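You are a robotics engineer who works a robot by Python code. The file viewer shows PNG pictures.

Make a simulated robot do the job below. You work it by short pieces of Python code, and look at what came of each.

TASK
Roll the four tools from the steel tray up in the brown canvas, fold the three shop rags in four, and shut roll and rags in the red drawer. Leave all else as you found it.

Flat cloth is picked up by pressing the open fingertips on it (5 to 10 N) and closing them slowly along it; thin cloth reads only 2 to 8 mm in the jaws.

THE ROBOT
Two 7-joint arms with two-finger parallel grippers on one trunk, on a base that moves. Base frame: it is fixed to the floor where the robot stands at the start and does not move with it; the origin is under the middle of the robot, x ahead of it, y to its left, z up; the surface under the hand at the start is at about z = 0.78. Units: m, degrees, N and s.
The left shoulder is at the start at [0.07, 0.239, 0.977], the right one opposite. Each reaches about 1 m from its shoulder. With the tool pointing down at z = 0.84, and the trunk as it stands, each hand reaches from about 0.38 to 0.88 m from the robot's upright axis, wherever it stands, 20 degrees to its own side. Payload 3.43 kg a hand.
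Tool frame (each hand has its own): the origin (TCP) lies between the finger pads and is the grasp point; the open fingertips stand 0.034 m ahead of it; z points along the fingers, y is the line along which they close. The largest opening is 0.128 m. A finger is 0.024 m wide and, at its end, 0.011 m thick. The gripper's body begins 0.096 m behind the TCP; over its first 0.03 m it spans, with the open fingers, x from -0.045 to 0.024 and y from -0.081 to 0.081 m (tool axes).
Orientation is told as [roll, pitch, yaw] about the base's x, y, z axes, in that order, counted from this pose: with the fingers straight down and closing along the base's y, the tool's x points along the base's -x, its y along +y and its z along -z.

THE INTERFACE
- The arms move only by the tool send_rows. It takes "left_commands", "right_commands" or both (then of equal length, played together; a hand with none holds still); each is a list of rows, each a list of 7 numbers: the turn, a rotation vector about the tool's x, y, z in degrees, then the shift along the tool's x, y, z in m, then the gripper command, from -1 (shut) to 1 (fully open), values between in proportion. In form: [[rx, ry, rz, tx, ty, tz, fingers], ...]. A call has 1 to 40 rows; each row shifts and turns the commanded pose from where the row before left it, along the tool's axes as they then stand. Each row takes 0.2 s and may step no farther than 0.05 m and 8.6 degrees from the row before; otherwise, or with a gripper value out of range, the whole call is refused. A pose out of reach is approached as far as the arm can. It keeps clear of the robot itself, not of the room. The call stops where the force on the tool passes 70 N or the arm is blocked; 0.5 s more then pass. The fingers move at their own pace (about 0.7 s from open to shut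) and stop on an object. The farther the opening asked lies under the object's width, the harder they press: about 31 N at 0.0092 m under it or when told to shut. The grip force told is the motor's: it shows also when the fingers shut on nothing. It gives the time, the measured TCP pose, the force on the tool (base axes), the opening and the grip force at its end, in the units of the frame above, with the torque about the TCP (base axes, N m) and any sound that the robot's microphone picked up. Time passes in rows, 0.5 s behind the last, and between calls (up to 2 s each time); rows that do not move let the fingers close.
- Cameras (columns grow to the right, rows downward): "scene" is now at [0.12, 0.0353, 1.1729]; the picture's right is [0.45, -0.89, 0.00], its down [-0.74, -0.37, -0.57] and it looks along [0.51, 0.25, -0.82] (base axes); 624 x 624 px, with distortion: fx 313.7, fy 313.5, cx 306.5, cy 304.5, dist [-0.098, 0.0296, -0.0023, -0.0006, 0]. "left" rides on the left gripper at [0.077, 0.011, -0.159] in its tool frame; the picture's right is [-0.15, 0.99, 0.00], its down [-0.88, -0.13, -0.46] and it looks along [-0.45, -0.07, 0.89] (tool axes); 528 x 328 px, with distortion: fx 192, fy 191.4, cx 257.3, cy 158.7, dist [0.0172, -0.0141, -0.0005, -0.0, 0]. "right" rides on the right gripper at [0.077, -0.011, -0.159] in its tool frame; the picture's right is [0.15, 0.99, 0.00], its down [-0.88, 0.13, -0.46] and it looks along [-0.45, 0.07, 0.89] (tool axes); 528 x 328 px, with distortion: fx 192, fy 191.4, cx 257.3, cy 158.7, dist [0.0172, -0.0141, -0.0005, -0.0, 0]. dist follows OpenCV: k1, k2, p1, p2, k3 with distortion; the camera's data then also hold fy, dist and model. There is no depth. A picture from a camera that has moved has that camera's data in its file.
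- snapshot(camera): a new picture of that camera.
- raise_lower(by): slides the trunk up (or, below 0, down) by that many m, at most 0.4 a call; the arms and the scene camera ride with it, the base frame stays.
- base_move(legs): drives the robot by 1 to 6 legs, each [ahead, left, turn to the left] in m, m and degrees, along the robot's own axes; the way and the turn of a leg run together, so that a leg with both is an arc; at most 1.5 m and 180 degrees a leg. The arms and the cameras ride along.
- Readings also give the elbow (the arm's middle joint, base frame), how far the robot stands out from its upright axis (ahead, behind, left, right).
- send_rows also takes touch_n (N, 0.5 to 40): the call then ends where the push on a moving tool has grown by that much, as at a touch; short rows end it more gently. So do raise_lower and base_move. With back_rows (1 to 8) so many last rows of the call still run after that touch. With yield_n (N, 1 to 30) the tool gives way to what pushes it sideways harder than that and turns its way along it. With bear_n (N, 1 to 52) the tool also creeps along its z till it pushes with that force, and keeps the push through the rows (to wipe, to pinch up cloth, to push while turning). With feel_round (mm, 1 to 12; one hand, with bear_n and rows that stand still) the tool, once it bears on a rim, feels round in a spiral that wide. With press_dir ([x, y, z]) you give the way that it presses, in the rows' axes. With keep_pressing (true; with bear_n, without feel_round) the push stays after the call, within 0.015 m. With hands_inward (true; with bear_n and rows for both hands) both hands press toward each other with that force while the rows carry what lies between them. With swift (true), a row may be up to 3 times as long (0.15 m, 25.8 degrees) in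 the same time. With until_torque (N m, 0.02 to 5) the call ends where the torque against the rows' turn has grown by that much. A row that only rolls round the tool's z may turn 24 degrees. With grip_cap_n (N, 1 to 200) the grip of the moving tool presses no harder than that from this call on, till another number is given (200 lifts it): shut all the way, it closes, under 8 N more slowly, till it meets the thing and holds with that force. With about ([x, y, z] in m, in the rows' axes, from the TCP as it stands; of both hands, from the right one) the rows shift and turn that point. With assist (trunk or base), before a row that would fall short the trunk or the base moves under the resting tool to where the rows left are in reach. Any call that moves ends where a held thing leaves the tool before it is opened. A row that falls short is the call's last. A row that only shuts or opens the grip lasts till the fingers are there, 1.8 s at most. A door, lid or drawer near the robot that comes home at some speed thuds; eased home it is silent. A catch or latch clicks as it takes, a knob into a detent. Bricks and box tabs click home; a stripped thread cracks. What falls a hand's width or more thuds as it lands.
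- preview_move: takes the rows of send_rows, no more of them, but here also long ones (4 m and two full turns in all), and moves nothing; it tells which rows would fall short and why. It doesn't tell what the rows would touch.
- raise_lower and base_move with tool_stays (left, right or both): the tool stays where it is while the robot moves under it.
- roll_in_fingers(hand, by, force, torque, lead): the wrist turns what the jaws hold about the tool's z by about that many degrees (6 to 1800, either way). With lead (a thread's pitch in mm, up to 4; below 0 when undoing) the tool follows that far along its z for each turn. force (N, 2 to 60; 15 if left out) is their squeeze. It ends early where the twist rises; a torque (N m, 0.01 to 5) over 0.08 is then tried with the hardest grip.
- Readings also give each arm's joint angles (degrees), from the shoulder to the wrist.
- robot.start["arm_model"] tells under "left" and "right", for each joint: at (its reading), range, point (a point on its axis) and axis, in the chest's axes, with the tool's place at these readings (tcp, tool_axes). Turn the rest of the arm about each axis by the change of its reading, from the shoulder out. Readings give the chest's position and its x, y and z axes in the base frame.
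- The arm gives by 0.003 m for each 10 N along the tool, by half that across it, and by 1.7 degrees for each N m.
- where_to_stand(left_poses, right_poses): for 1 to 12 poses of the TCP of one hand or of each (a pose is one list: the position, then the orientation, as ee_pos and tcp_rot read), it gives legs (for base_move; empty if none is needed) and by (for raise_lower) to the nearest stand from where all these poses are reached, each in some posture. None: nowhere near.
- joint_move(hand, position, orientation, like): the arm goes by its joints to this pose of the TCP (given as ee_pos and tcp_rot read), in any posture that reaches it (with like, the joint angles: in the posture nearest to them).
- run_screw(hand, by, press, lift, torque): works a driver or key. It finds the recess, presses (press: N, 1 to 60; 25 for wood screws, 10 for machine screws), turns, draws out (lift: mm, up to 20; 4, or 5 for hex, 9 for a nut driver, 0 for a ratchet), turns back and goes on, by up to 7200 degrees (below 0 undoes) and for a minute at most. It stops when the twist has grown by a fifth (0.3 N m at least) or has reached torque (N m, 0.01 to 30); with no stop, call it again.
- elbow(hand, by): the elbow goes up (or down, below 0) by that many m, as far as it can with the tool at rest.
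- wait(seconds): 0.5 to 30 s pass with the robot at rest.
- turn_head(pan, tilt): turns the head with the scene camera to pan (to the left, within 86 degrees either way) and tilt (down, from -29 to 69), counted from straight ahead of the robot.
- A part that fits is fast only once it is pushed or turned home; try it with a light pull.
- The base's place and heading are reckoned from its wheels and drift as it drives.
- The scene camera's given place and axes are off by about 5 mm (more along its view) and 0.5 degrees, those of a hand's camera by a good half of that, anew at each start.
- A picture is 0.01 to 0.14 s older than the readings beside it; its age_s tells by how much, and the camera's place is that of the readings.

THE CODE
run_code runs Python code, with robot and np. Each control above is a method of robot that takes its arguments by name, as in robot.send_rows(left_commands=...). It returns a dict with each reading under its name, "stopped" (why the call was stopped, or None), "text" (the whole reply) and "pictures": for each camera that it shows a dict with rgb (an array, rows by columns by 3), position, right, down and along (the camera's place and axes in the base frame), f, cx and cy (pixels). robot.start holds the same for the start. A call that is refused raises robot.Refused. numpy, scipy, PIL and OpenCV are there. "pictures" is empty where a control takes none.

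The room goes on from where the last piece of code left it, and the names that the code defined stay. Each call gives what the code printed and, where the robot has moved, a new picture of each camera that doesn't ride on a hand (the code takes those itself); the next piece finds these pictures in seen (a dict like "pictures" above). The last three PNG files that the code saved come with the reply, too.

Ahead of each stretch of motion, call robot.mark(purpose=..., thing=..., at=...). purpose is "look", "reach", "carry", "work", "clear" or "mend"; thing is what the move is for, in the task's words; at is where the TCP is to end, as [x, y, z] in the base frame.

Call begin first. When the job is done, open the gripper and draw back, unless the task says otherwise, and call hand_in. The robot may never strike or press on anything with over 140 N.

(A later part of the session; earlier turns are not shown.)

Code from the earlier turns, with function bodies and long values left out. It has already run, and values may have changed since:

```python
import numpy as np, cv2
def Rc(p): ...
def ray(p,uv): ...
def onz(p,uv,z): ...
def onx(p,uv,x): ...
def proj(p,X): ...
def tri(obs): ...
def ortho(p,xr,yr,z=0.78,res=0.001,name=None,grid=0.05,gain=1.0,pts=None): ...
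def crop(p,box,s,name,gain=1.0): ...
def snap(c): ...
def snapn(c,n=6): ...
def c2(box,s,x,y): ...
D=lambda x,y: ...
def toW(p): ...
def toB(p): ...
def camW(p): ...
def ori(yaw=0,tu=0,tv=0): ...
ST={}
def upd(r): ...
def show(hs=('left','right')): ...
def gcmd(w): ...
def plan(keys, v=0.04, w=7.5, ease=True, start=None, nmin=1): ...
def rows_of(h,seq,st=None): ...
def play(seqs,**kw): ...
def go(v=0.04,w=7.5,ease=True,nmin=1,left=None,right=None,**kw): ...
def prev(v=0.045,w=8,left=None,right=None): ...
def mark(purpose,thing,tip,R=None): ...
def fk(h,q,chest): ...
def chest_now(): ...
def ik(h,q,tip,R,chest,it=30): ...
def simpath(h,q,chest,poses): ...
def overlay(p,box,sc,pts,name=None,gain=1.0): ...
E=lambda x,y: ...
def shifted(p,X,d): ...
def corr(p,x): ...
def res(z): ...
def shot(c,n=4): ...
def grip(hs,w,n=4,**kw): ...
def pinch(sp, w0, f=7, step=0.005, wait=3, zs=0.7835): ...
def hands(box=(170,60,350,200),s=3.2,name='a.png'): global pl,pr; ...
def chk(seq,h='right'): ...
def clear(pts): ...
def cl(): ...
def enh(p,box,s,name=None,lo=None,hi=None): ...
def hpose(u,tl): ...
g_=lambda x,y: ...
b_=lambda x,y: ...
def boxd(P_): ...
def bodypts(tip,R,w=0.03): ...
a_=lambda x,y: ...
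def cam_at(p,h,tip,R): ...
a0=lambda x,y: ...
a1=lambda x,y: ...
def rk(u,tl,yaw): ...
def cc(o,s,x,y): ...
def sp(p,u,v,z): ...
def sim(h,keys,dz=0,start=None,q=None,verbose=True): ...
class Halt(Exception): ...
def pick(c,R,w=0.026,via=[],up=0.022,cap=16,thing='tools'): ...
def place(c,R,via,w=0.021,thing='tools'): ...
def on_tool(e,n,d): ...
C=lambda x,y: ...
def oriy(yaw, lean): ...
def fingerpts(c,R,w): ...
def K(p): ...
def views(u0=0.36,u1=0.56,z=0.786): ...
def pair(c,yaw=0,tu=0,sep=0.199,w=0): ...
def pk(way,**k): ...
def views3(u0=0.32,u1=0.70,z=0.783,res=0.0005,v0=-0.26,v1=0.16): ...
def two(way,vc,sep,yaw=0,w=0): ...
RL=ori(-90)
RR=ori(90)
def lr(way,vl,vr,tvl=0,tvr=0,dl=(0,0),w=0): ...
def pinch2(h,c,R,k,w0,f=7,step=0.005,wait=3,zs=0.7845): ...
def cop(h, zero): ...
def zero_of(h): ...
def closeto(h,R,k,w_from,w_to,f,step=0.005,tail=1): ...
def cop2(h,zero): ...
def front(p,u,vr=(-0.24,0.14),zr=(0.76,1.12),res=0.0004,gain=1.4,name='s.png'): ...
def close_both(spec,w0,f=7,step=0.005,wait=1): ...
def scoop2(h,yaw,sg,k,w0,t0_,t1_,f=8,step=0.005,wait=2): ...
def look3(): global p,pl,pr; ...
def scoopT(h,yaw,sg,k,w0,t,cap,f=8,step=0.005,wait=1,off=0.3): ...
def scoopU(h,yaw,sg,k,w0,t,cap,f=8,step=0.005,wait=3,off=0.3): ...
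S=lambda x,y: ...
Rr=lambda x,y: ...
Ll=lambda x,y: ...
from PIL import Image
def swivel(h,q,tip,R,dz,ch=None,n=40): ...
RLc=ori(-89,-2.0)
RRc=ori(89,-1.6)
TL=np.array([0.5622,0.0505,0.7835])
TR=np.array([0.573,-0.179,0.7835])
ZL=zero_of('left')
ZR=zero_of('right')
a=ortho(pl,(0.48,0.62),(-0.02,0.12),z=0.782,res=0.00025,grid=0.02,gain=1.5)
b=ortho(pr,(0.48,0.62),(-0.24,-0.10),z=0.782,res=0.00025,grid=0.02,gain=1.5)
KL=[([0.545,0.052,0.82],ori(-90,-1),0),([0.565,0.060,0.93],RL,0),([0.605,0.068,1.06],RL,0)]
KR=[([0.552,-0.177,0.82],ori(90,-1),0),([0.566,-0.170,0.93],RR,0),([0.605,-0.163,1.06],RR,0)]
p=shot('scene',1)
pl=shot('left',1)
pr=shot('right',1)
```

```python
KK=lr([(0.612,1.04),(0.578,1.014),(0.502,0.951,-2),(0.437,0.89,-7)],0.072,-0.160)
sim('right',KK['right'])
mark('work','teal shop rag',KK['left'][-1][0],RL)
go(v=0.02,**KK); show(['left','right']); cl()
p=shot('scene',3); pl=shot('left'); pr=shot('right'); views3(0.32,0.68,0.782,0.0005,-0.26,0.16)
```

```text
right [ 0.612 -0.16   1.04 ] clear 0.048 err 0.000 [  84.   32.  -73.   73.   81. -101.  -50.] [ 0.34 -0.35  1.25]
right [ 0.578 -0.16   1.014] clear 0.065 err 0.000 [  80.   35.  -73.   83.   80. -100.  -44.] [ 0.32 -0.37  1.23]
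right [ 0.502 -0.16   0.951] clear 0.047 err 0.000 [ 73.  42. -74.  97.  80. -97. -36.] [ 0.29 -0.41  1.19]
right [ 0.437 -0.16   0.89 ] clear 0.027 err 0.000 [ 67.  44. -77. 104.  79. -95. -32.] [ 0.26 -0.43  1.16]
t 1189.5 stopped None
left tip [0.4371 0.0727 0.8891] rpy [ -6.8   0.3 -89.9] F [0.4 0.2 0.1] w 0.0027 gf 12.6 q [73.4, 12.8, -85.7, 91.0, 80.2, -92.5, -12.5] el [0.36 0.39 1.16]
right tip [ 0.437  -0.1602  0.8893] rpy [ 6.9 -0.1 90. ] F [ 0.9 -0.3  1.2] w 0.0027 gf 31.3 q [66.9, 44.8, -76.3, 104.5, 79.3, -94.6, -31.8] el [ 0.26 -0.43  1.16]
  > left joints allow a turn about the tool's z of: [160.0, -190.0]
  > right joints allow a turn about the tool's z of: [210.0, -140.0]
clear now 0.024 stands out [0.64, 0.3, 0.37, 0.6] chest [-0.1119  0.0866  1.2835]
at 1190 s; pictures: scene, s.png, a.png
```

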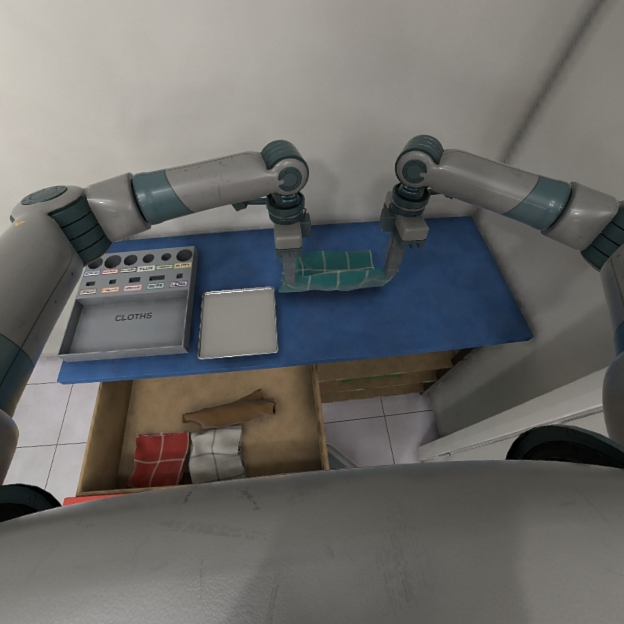

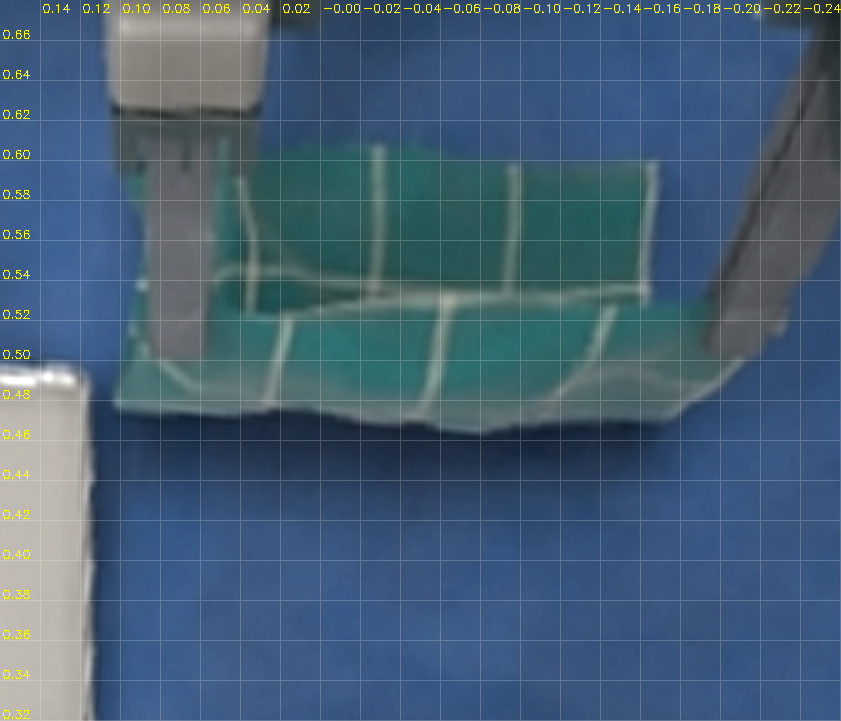

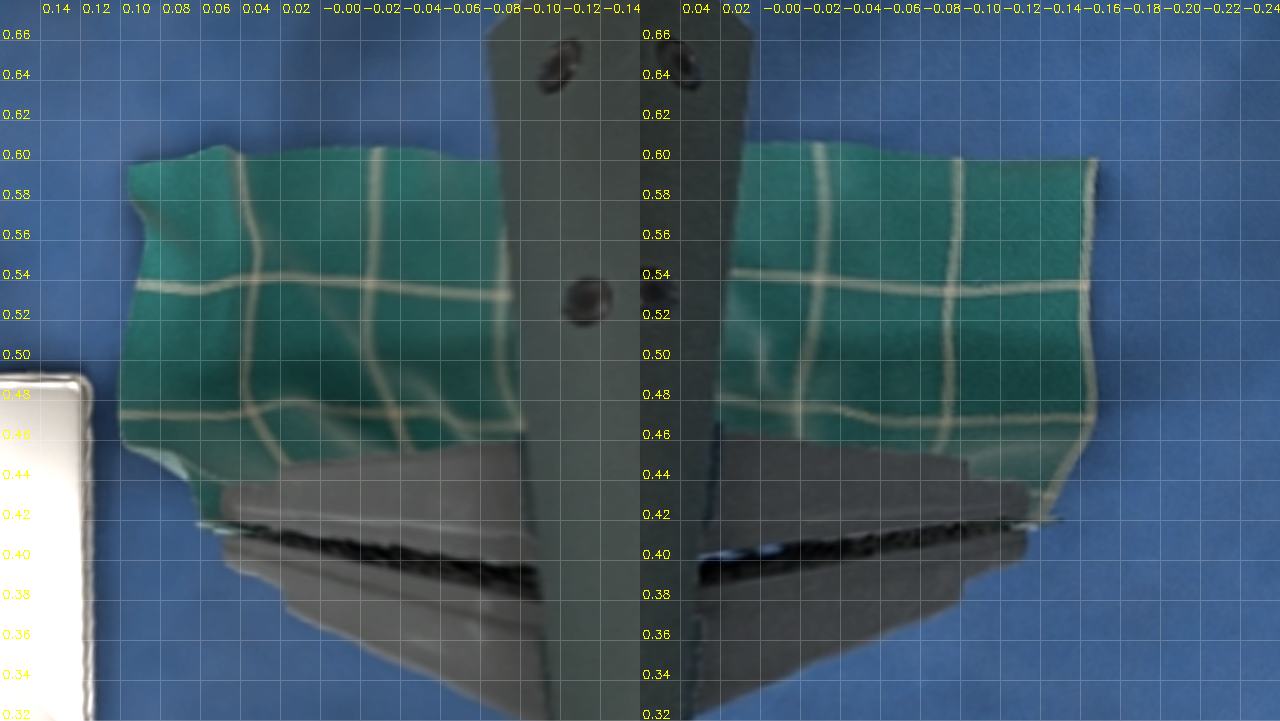

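```python
d=0.015
KK=lr([(0.452+d,0.889,-4),(0.492+d,0.863,-1),(0.525+d,0.829),(0.543+d,0.803),(0.551+d,0.793)],0.081,-0.151)
mark('work','teal shop rag',KK['left'][-1][0],RL)
go(v=0.016,**KK); show(['left','right']); cl()
p=shot('scene',3); pl=shot('left'); pr=shot('right'); views3(0.42,0.66,0.783,0.0004,-0.22,0.14)
```

```text
t 1192.5 stopped None
left tip [0.5661 0.0802 0.7931] rpy [  0.   -0.4 -90. ] F [-0.   0.3  0.5] w 0.0027 gf 13.1 q [69.4, 5.8, -88.0, 61.5, 71.9, -79.7, -33.4] el [0.35 0.34 1.13]
right tip [ 0.5647 -0.1511  0.7921] rpy [ 0.   0.2 90. ] F [-0.1 -0.2  1.2] w 0.0027 gf 30.4 q [64.1, 32.8, -78.8, 76.5, 69.3, -81.8, -46.6] el [ 0.3  -0.35  1.12]
  > left joints allow a turn about the tool's z of: [140.0, -240.0]
  > right joints allow a turn about the tool's z of: [280.0, -120.0]
clear now 0.085 stands out [0.75, 0.3, 0.32, 0.53] chest [-0.1112  0.0867  1.2837]
at 1193 s; pictures: scene, s.png, a.png
```

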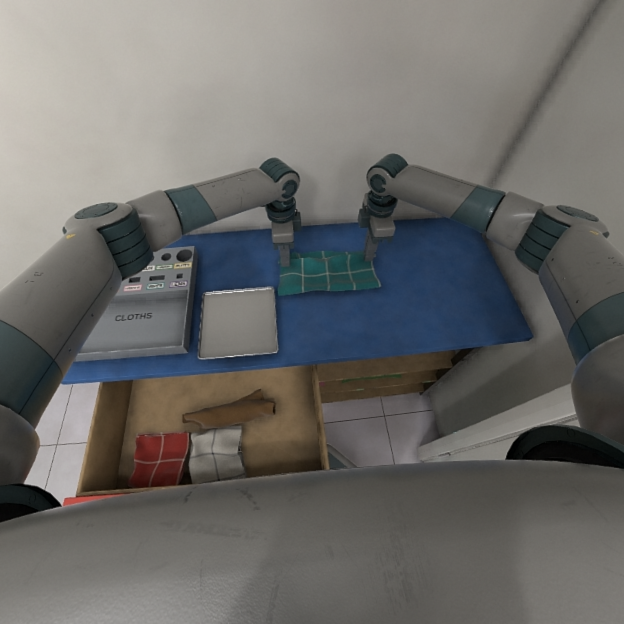

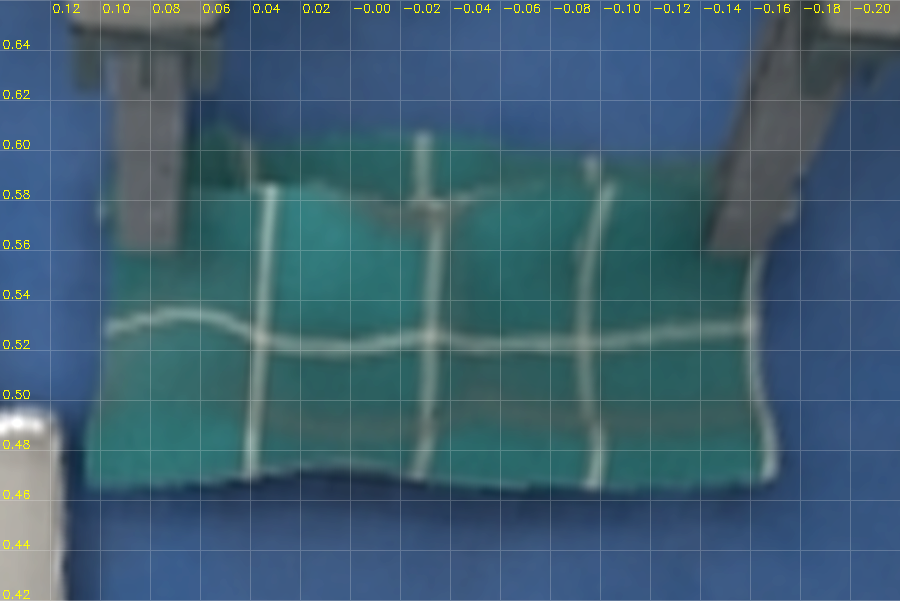

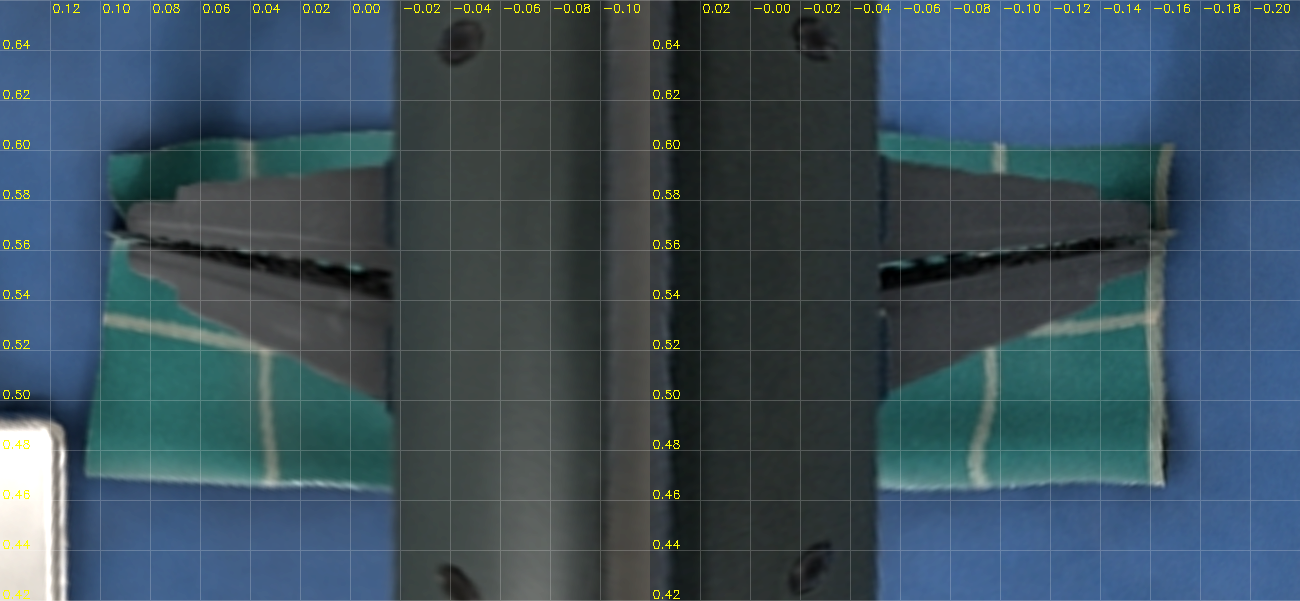

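```python
mark('clear','teal shop rag',[0.611,0.081,0.80],RL)
vl,vr=0.081,-0.151
go(left=[([0.575,vl,0.792],RL,0.018),([0.578,vl,0.791],RL,0.022)],right=[([0.575,vr,0.792],RR,0.018),([0.578,vr,0.791],RR,0.022)],v=0.005,nmin=3)
go(left=[([0.605,vl,0.7915],RL,0.022),([0.611,vl,0.803],RL,0.022)],right=[([0.605,vr,0.791],RR,0.022),([0.611,vr,0.803],RR,0.022)],v=0.01)
KL=[([0.605,0.09,0.85],RL,0.024),([0.53,0.19,0.89],RL,0.025),([0.466,0.245,0.90],RL,0.025)]
KR=[([0.600,-0.151,0.845],ori(100),0.026),([0.565,-0.150,0.85],ori(140),0.04),([0.535,-0.146,0.835],ori(180,0,2.5),0.05)]
sim('right',KR)
mark('reach','teal shop rag',[0.535,-0.146,0.785],ori(180))
go(left=KL,right=KR,v=0.035); show(['left','right']); cl()
p=shot('scene',3); pr=shot('right')
ortho(p,(0.42,0.66),(-0.22,0.14),z=0.783,res=0.0004,grid=0.02,gain=1.4,name='s.png')
ortho(pr,(0.42,0.66),(-0.22,0.14),z=0.783,res=0.0004,grid=0.02,gain=1.4,name='a.png')
```

```text
right [ 0.6   -0.151  0.845] clear 0.055 err 0.000 [ 69.  30. -78.  71.  72. -85. -61.] [ 0.32 -0.34  1.15]
right [ 0.565 -0.15   0.85 ] clear 0.067 err 0.000 [ 70.  34. -81.  80.  74. -85. -94.] [ 0.31 -0.37  1.16]
right [ 0.535 -0.146  0.835] clear 0.063 err 0.000 [  69.   38.  -84.   87.   76.  -80. -131.] [ 0.29 -0.39  1.16]
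t 1199.6 stopped None
left tip [0.4657 0.2461 0.8994] rpy [  0.   -0.3 -90. ] F [ 0.2 -0.2  0. ] w 0.0239 gf 0.1 q [74.3, 34.9, -85.3, 104.0, 76.3, -88.5, -21.7] el [0.31 0.55 1.19]
right tip [ 0.5345 -0.1456  0.8356] rpy [ -2.4  -0.1 180. ] F [0.7 0.4 0.6] w 0.0486 gf 0.1 q [69.5, 38.3, -84.2, 87.2, 75.7, -80.4, -130.6] el [ 0.29 -0.39  1.16]
  > left joints allow a turn about the tool's z of: [150.0, -200.0]
  > right joints allow a turn about the tool's z of: [320.0, -40.0]
clear now 0.062 stands out [0.75, 0.3, 0.53, 0.56] chest [-0.1117  0.0877  1.2839]
at 1200 s; pictures: scene, s.png, a.png
```

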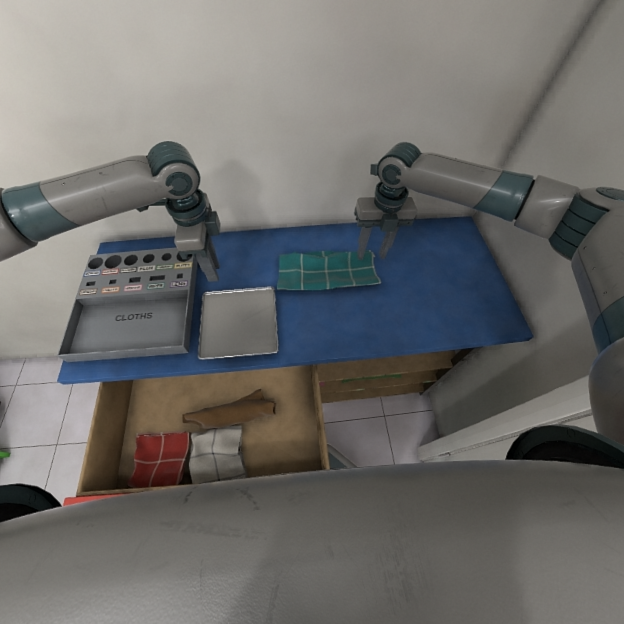

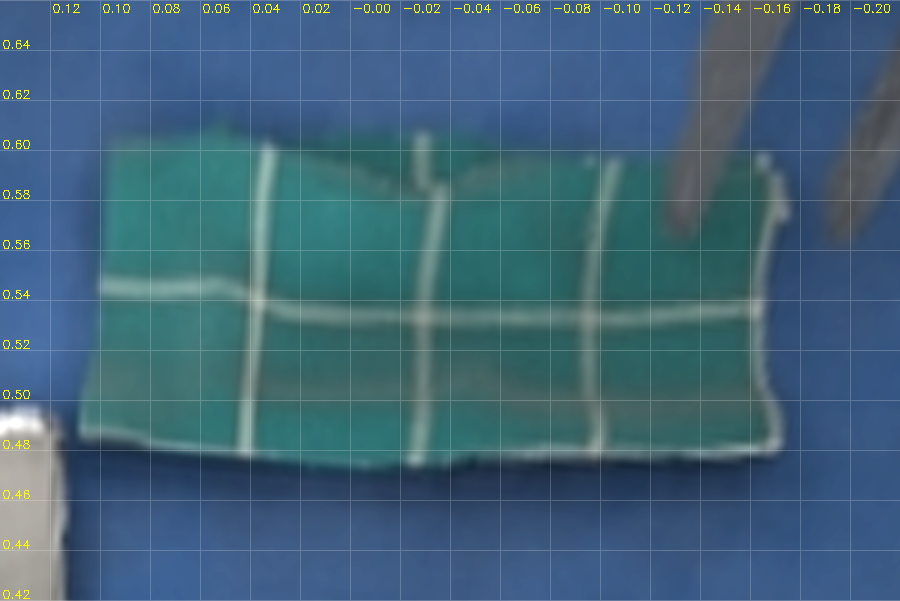

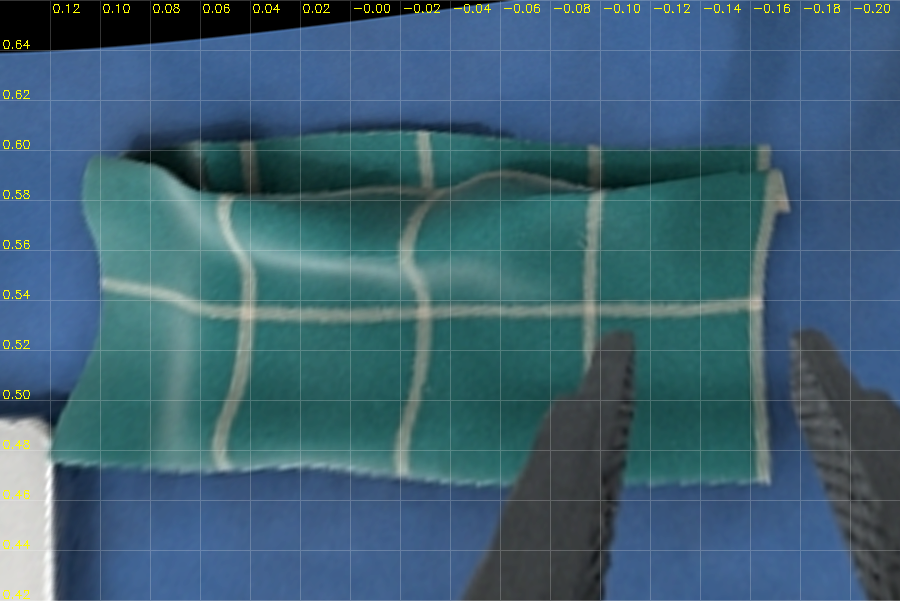

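```python
pr=shot('right',6); Image.fromarray(np.clip(pr['rgb']*1.6,0,255).astype(np.uint8)).crop((30,40,320,200)).resize((1305,720),Image.BICUBIC).save('a.png')
p=shot('scene',6); crop(p,(265,235,400,305),9,'s.png',1.6)
pl=shot('left',4); Image.fromarray(np.clip(pl['rgb']*1.6,0,255).astype(np.uint8)).resize((1056,656),Image.BICUBIC).save('b.png')
```

```text
at 1200 s; pictures: a.png, s.png, b.png
```

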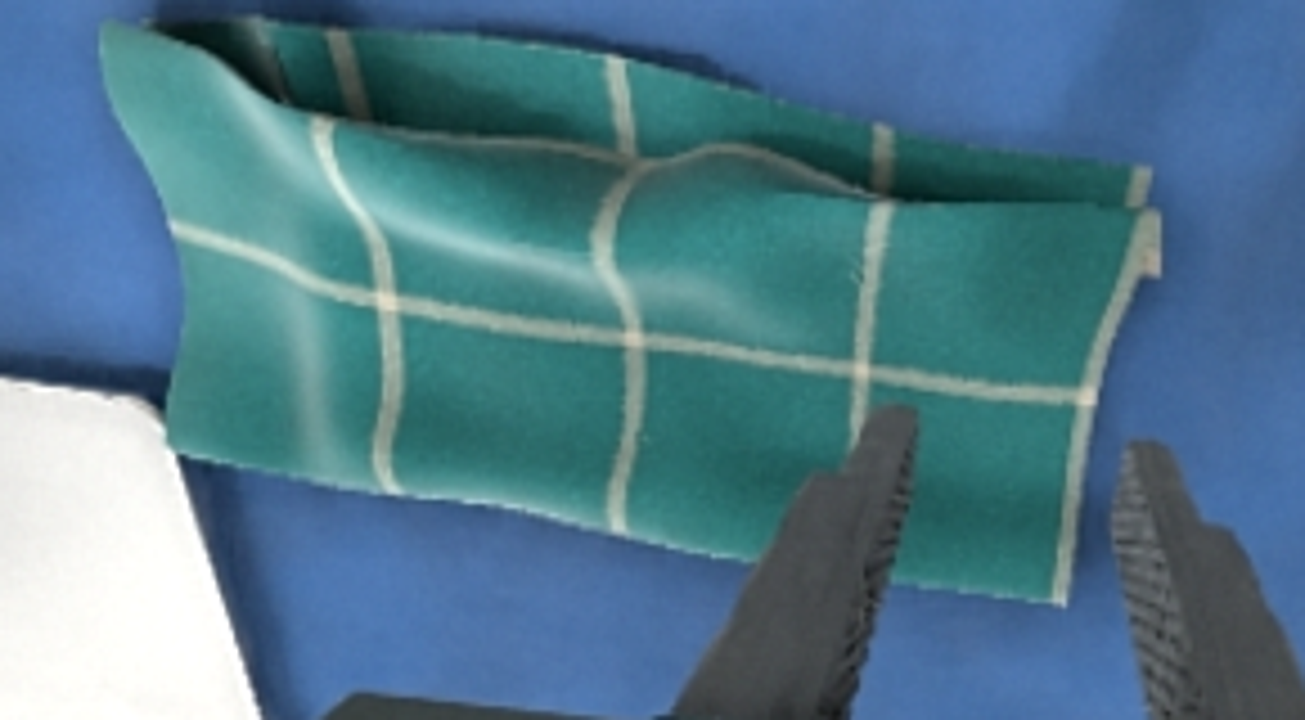

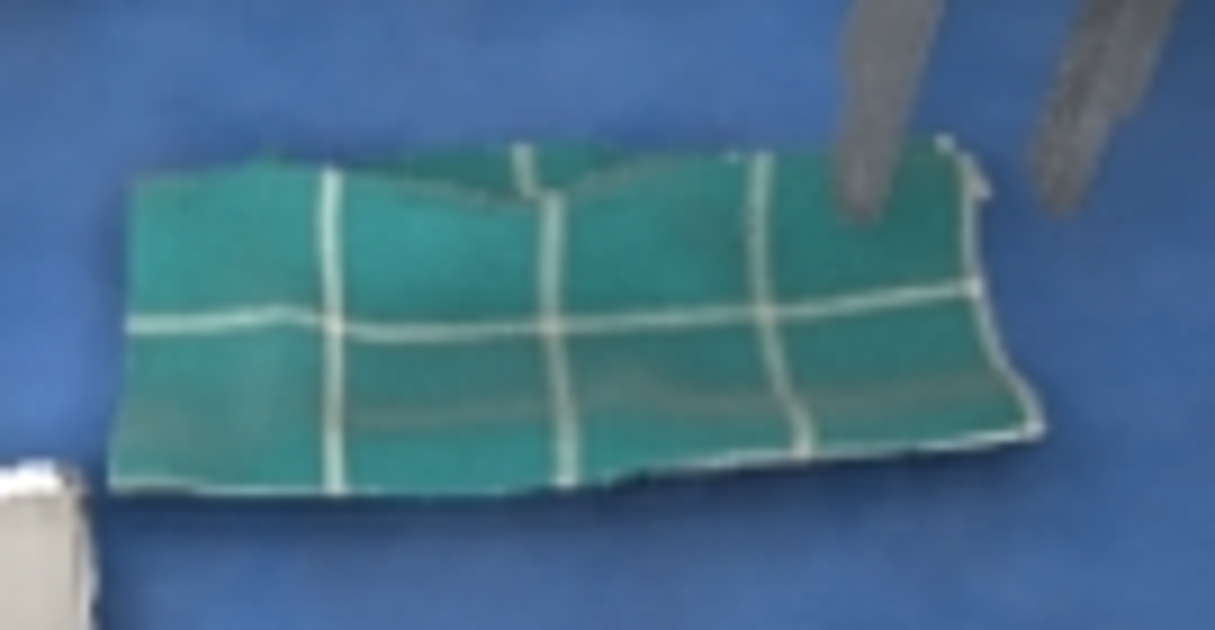

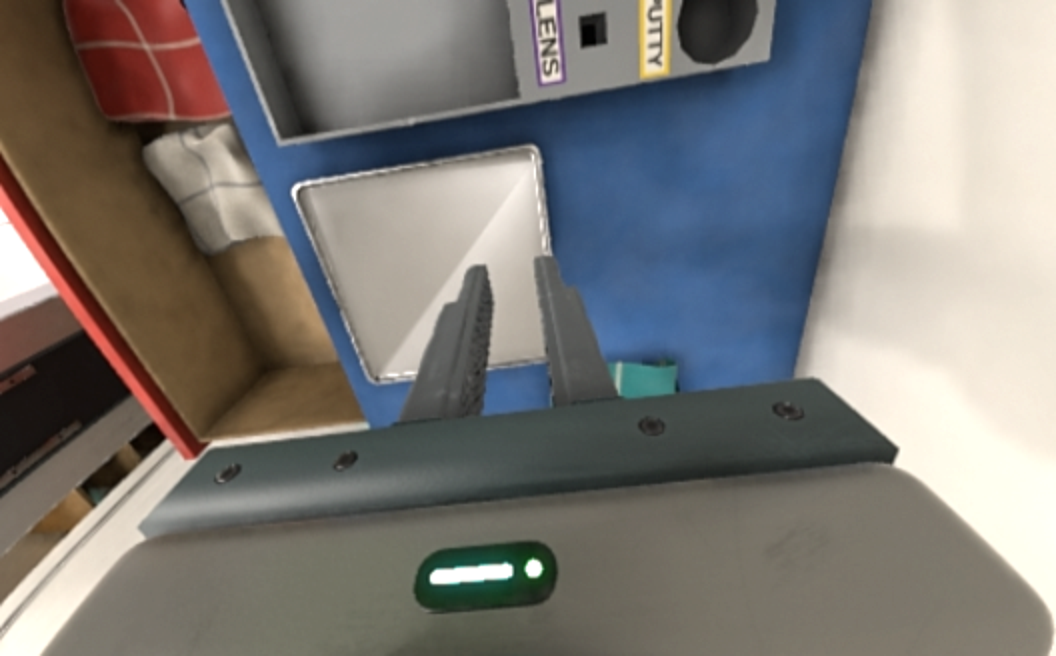

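```python
R=ori(180,0,2.5); T=np.array([0.536,-0.1445,0.7845])
mark('reach','teal shop rag',T,R)
go(right=[(T+[0,0,0.008],R,0.05)],v=0.016); Z=zero_of('right')
play({'right':[(T+[0,0,0.004],R,0.05)]+[(T,R,0.05)]*4},bear_n=8); show(['right']); print(cop2('right',Z))
pr=shot('right'); crop(pr,(170,60,380,200),5,'a.png',1.5)
```

```text
t 1202.3 stopped None
right tip [ 0.536  -0.1446  0.7815] rpy [ -2.7  -0.1 179.9] F [-0.5 -0.4  7.3] w 0.0486 gf 0.1 q [65.3, 36.3, -84.9, 82.2, 73.2, -75.8, -133.0] el [ 0.29 -0.38  1.14]
  > right joints allow a turn about the tool's z of: [360.0, -40.0]
(0.0293, array([-0.9, -0.2,  6.2]))
at 1202 s; pictures: scene, a.png
```

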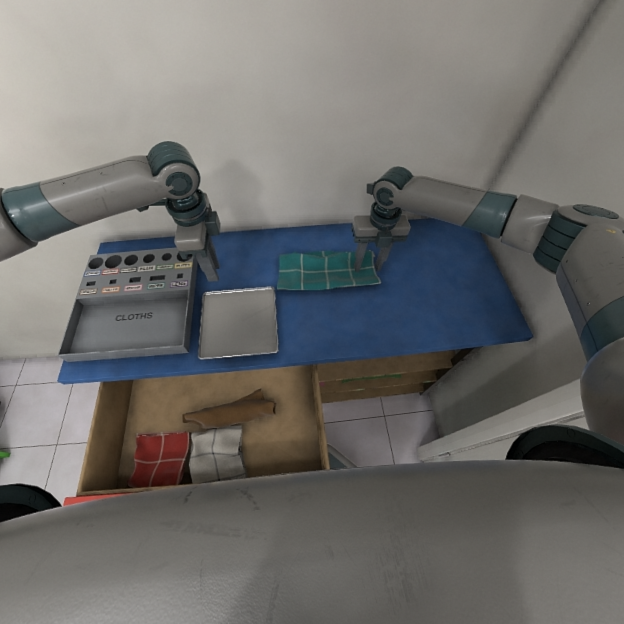

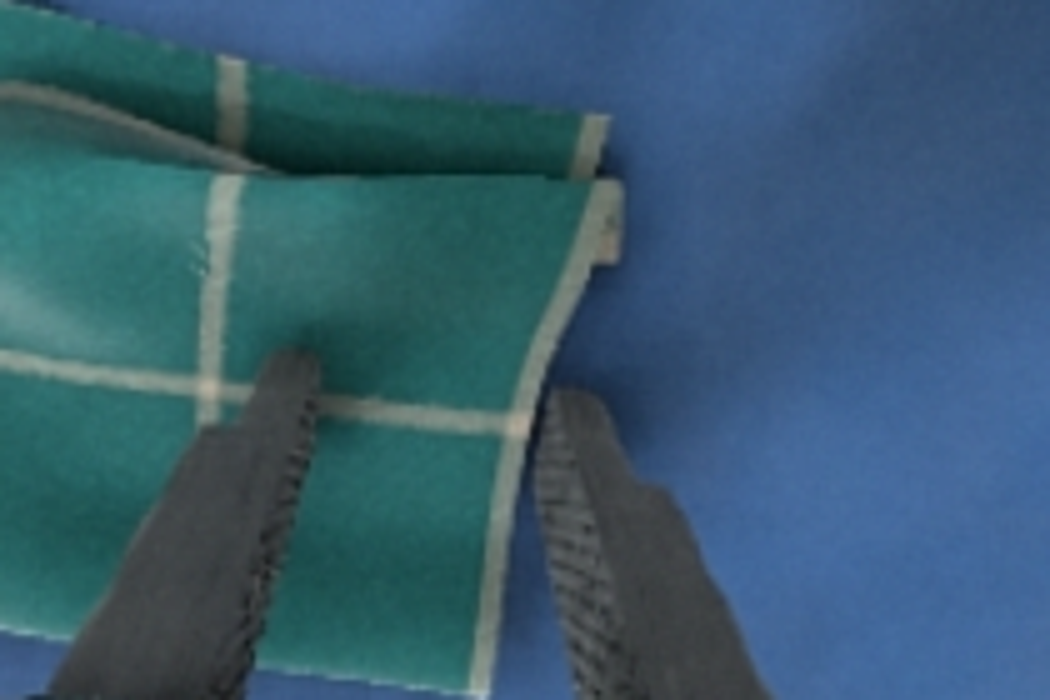

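```python
mark('work','teal shop rag',[0.536,-0.123,0.782],ori(180,0,3.5))
tip0=ST['right']['tip'].copy(); y=ori(180)[:,1]
seq=[(tip0,ori(180,0,2.1),0.05)]*2
for w_,tl in ((0.045,2.3),(0.04,2.6),(0.035,2.9),(0.03,3.2),(0.03,3.2)):
    seq.append((tip0-y*(0.05-w_)/2,ori(180,0,tl),w_))
play({'right':seq},bear_n=8); show(['right']); print(cop2('right',Z))
pr=shot('right'); crop(pr,(170,60,380,200),5,'a.png',1.5)
```

```text
t 1203.9 stopped None
right tip [ 0.5365 -0.1386  0.7812] rpy [ -2.9   0.1 180. ] F [ 0.  -6.8  8.1] w 0.0304 gf 2.0 q [65.2, 35.8, -84.8, 82.2, 72.9, -75.8, -132.6] el [ 0.29 -0.37  1.13]
  > right joints allow a turn about the tool's z of: [360.0, -40.0]
(0.0242, array([-0.4, -6.6,  7. ]))
at 1204 s; pictures: scene, a.png
```

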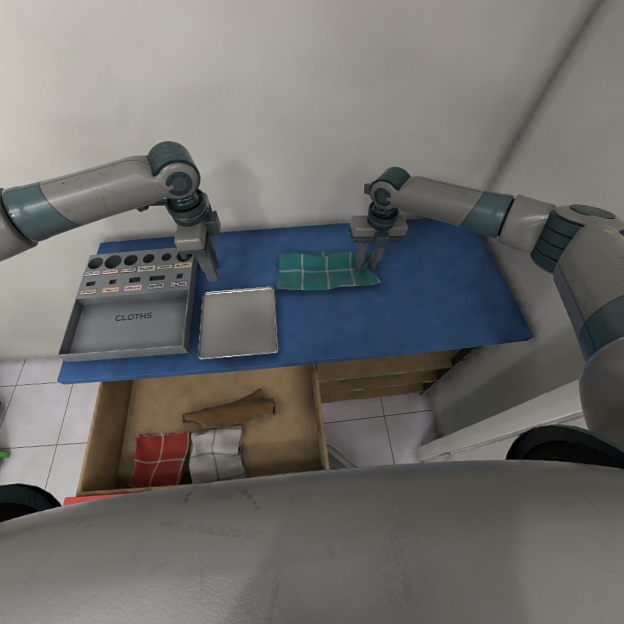

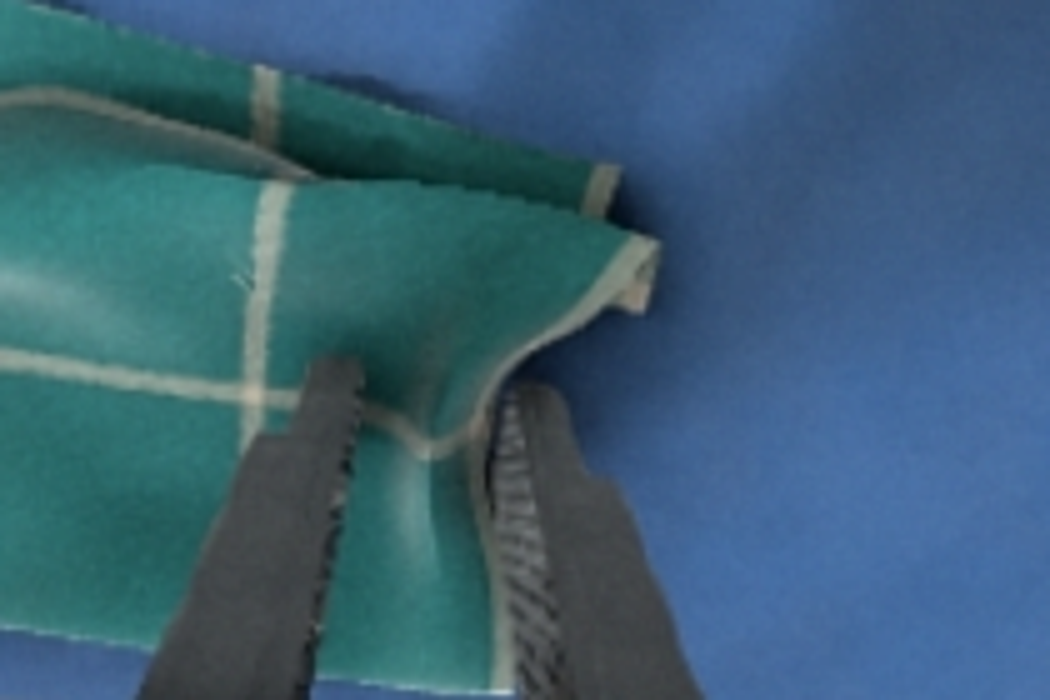

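```python
seq=[]
for w_,tl in ((0.025,3.4),(0.02,3.7),(0.015,3.9),(0.01,4.0),(0.005,4.0),(0,4.0),(0,4.0),(0,4.0)):
    seq.append((np.r_[tip0[:2],ST['right']['tip'][2]]-y*(0.05-max(w_,0.008))/2,ori(180,0,tl),w_))
play({'right':seq},bear_n=8); show(['right'])
pr=shot('right'); crop(pr,(170,60,380,200),5,'a.png',1.5)
```

```text
t 1205.7 stopped None
right tip [ 0.5362 -0.121   0.7818] rpy [ -4.    0.1 180. ] F [ 0.4 -5.1  7.9] w 0.0087 gf 28.4 q [65.0, 34.7, -84.4, 82.3, 73.1, -75.5, -131.7] el [ 0.29 -0.37  1.13]
  > right joints allow a turn about the tool's z of: [360.0, -40.0]
at 1206 s; pictures: scene, a.png
```

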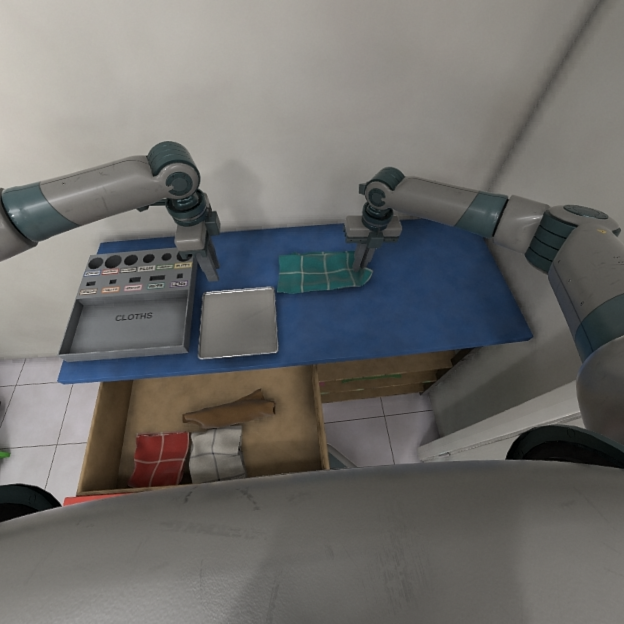

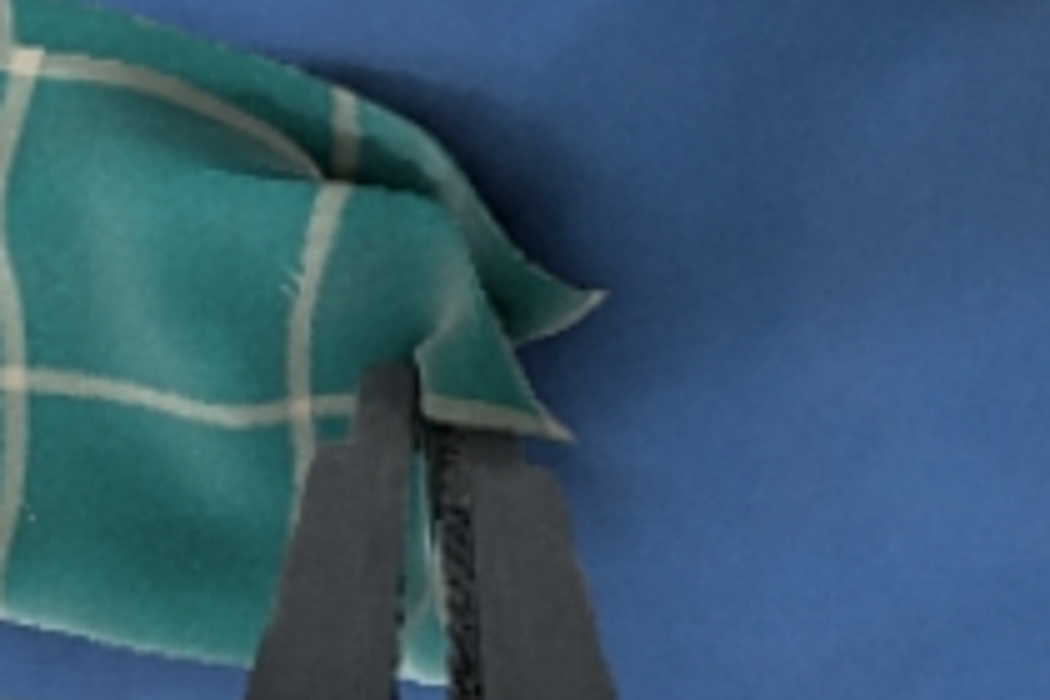

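```python
KK=[([0.535,-0.118,0.81],ori(180,0,2),0),([0.52,-0.085,0.92],ori(180),0),([0.505,-0.04,1.01],ori(180),0),([0.45,-0.01,1.07],ori(180),0)]
sim('right',KK)
mark('carry','teal shop rag',[0.125,0.07,0.885],ori(180))
go(right=KK,v=0.025); show(['right']); cl()
p=shot('scene',1); crop(p,(270,150,420,340),5,'s.png',1.5)
pl=shot('left',1); pr=shot('right',1); crop(pr,(170,60,380,220),5,'a.png',1.5)
```

```text
right [ 0.535 -0.118  0.81 ] clear 0.081 err 0.000 [  67.   34.  -85.   84.   73.  -79. -129.] [ 0.3  -0.36  1.14]
right [ 0.52  -0.085  0.92 ] clear 0.083 err 0.000 [  76.   33.  -82.   93.   78.  -90. -120.] [ 0.32 -0.36  1.19]
right [ 0.505 -0.04   1.01 ] clear 0.097 err 0.000 [  83.   29.  -79.   97.   84.  -98. -113.] [ 0.34 -0.33  1.24]
right [ 0.45 -0.01  1.07] clear 0.114 err 0.000 [  87.   28.  -77.  106.   90. -102. -102.] [ 0.35 -0.32  1.27]
t 1209.5 stopped None
right tip [ 0.4489 -0.0094  1.0677] rpy [ -0.6   0.  180. ] F [0.6 0.4 0.6] w 0.0084 gf 27.5 q [89.4, 29.4, -80.1, 107.3, 92.2, -98.7, -101.6] el [ 0.34 -0.33  1.28]
  > right joints allow a turn about the tool's z of: [270.0, -70.0]
clear now 0.115 stands out [0.67, 0.3, 0.53, 0.49] chest [-0.1116  0.0882  1.283 ]
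at 1210 s; pictures: scene, s.png, a.png
```

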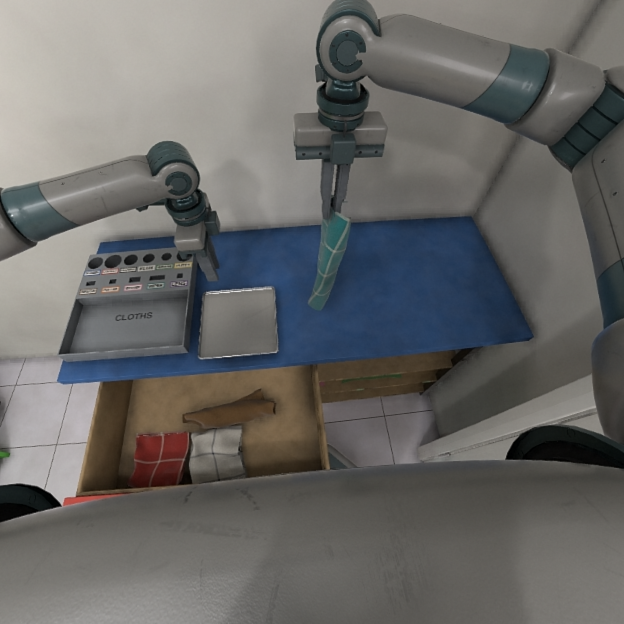

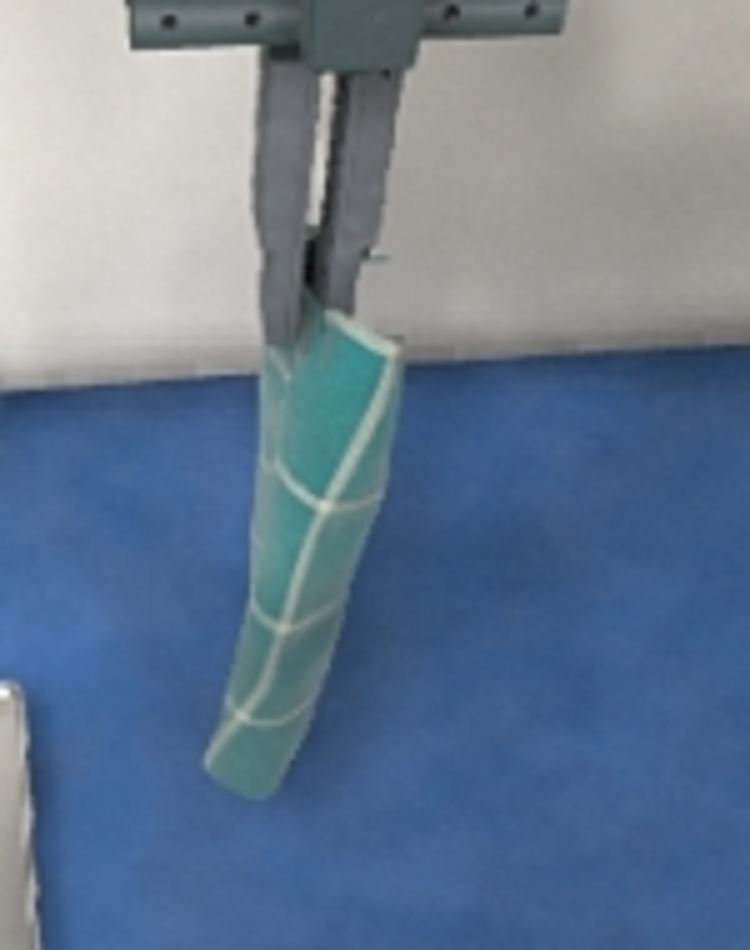

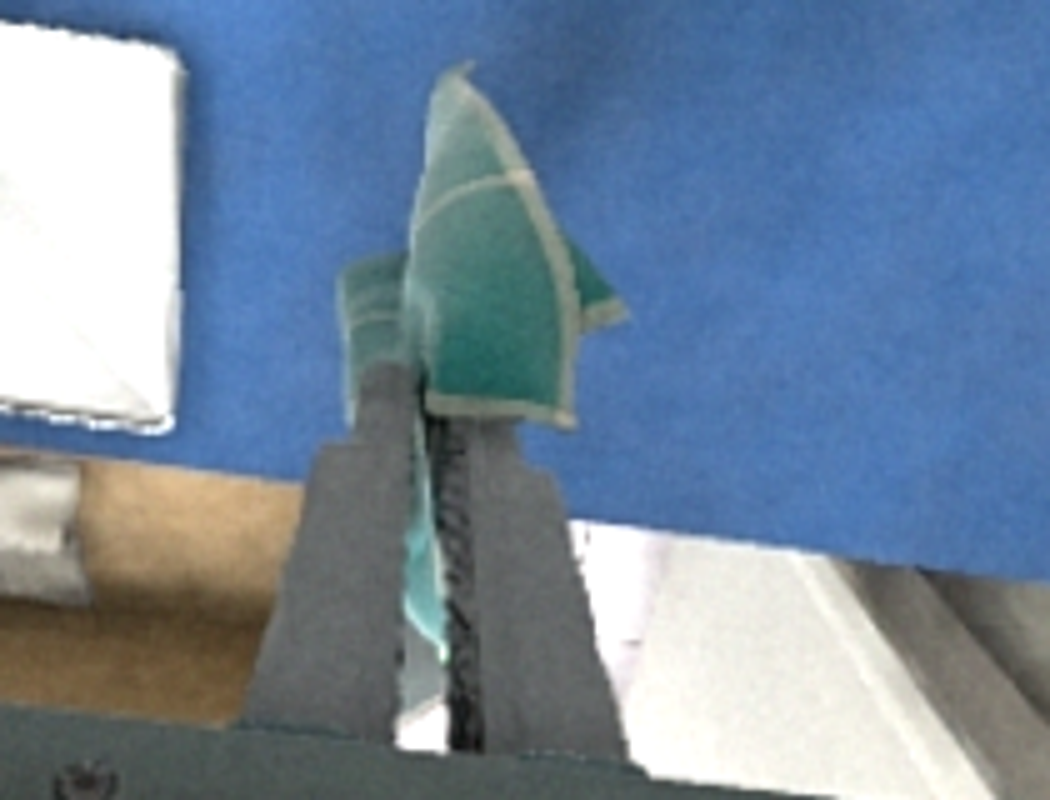

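```python
p=shot('scene',3); crop(p,(290,190,390,330),7,'s.png',1.6)
pr=shot('right',3); crop(pr,(200,50,340,190),6,'a.png',1.6)
pl=shot('left',3); Image.fromarray(np.clip(pl['rgb']*1.5,0,255).astype(np.uint8)).resize((1056,656),Image.BICUBIC).save('b.png')
```

```text
at 1212 s; pictures: s.png, a.png, b.png
```

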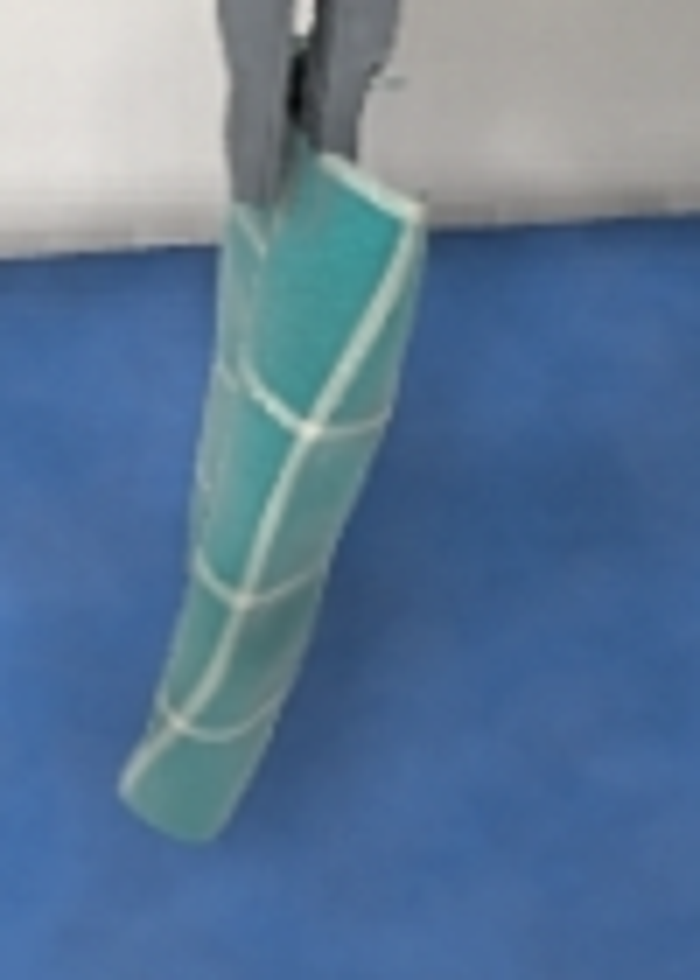

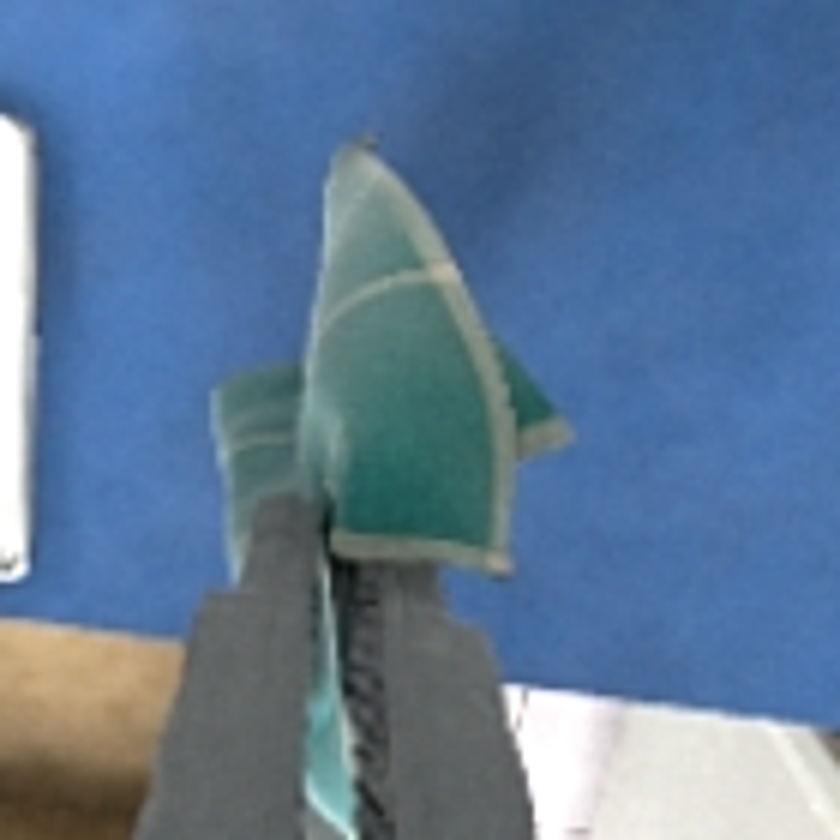

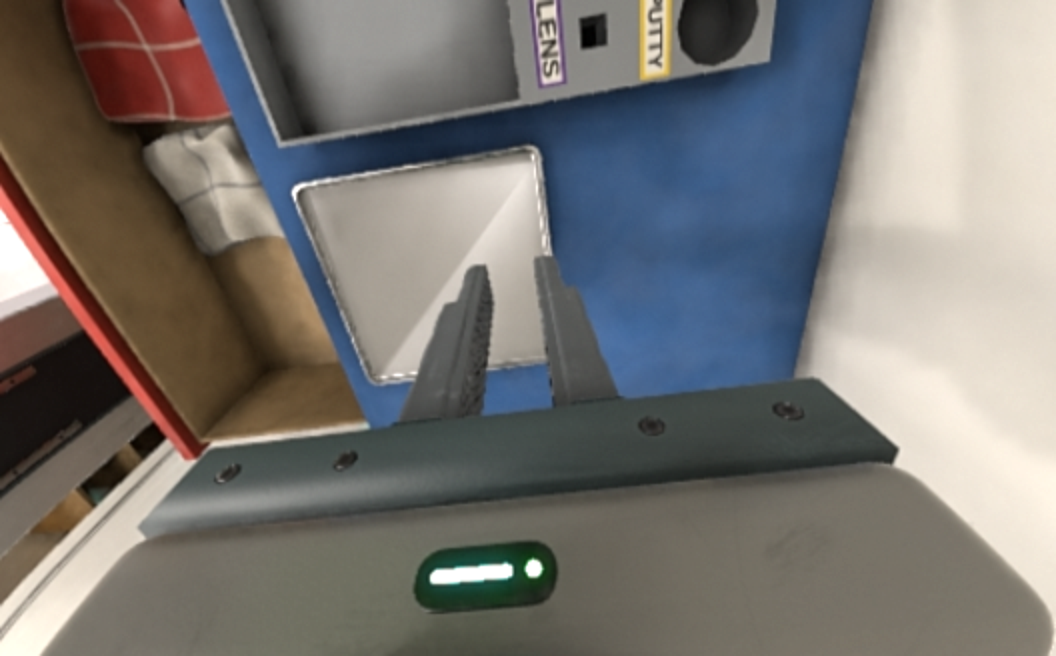

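```python
for nm,xy,z in [('top',(410,215),1.075),('s1',(312,430),1.03),('s2',(243,603),0.962),('s3',(180,722),0.894),('end',(130,790),0.826),('low',(200,842),0.826),('lowR',(228,822),0.826),('s3low',(215,738),0.894),('s3R',(278,700),0.894),('s3L',(158,700),0.894),('s2R',(322,568),0.962),('s2L',(195,550),0.962)]:
    print(nm,np.round(onz(p,c2((290,190),7,*xy),z),3))
for nm,xy,z in [('Tcorner',(505,570),1.085),('T1',(450,272),1.03),('T2',(385,178),0.962),('Tend',(372,138),0.894),('Tend',(372,138),0.826),('Bcorner',(572,437),1.06),('bulge',(213,390),0.826),('bulge2',(298,365),0.826),('bs',(225,447),0.894)]:
    print(nm,np.round(onz(pr,c2((200,50),6,*xy),z),3))
print(pr['position'])
```

```text
top [ 0.422 -0.038  1.075]
s1 [ 0.391 -0.011  1.03 ]
s2 [0.386 0.004 0.962]
s3 [0.391 0.02  0.894]
end [0.409 0.033 0.826]
low [0.386 0.011 0.826]
lowR [0.393 0.001 0.826]
s3low [0.384 0.009 0.894]
s3R [ 0.397 -0.012  0.894]
s3L [0.4   0.026 0.894]
s2R [ 0.396 -0.021  0.962]
s2L [0.406 0.015 0.962]
Tcorner [ 0.459 -0.036  1.085]
T1 [ 0.497 -0.024  1.03 ]
T2 [ 0.507 -0.011  0.962]
Tend [ 0.512 -0.007  0.894]
Tend [ 0.509 -0.009  0.826]
Bcorner [ 0.476 -0.047  1.06 ]
bulge [0.414 0.037 0.826]
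bulge2 [0.428 0.007 0.826]
bs [0.414 0.026 0.894]
[ 0.528  -0.001   1.2607]
at 1212 s; pictures: none, as the robot has not moved
```

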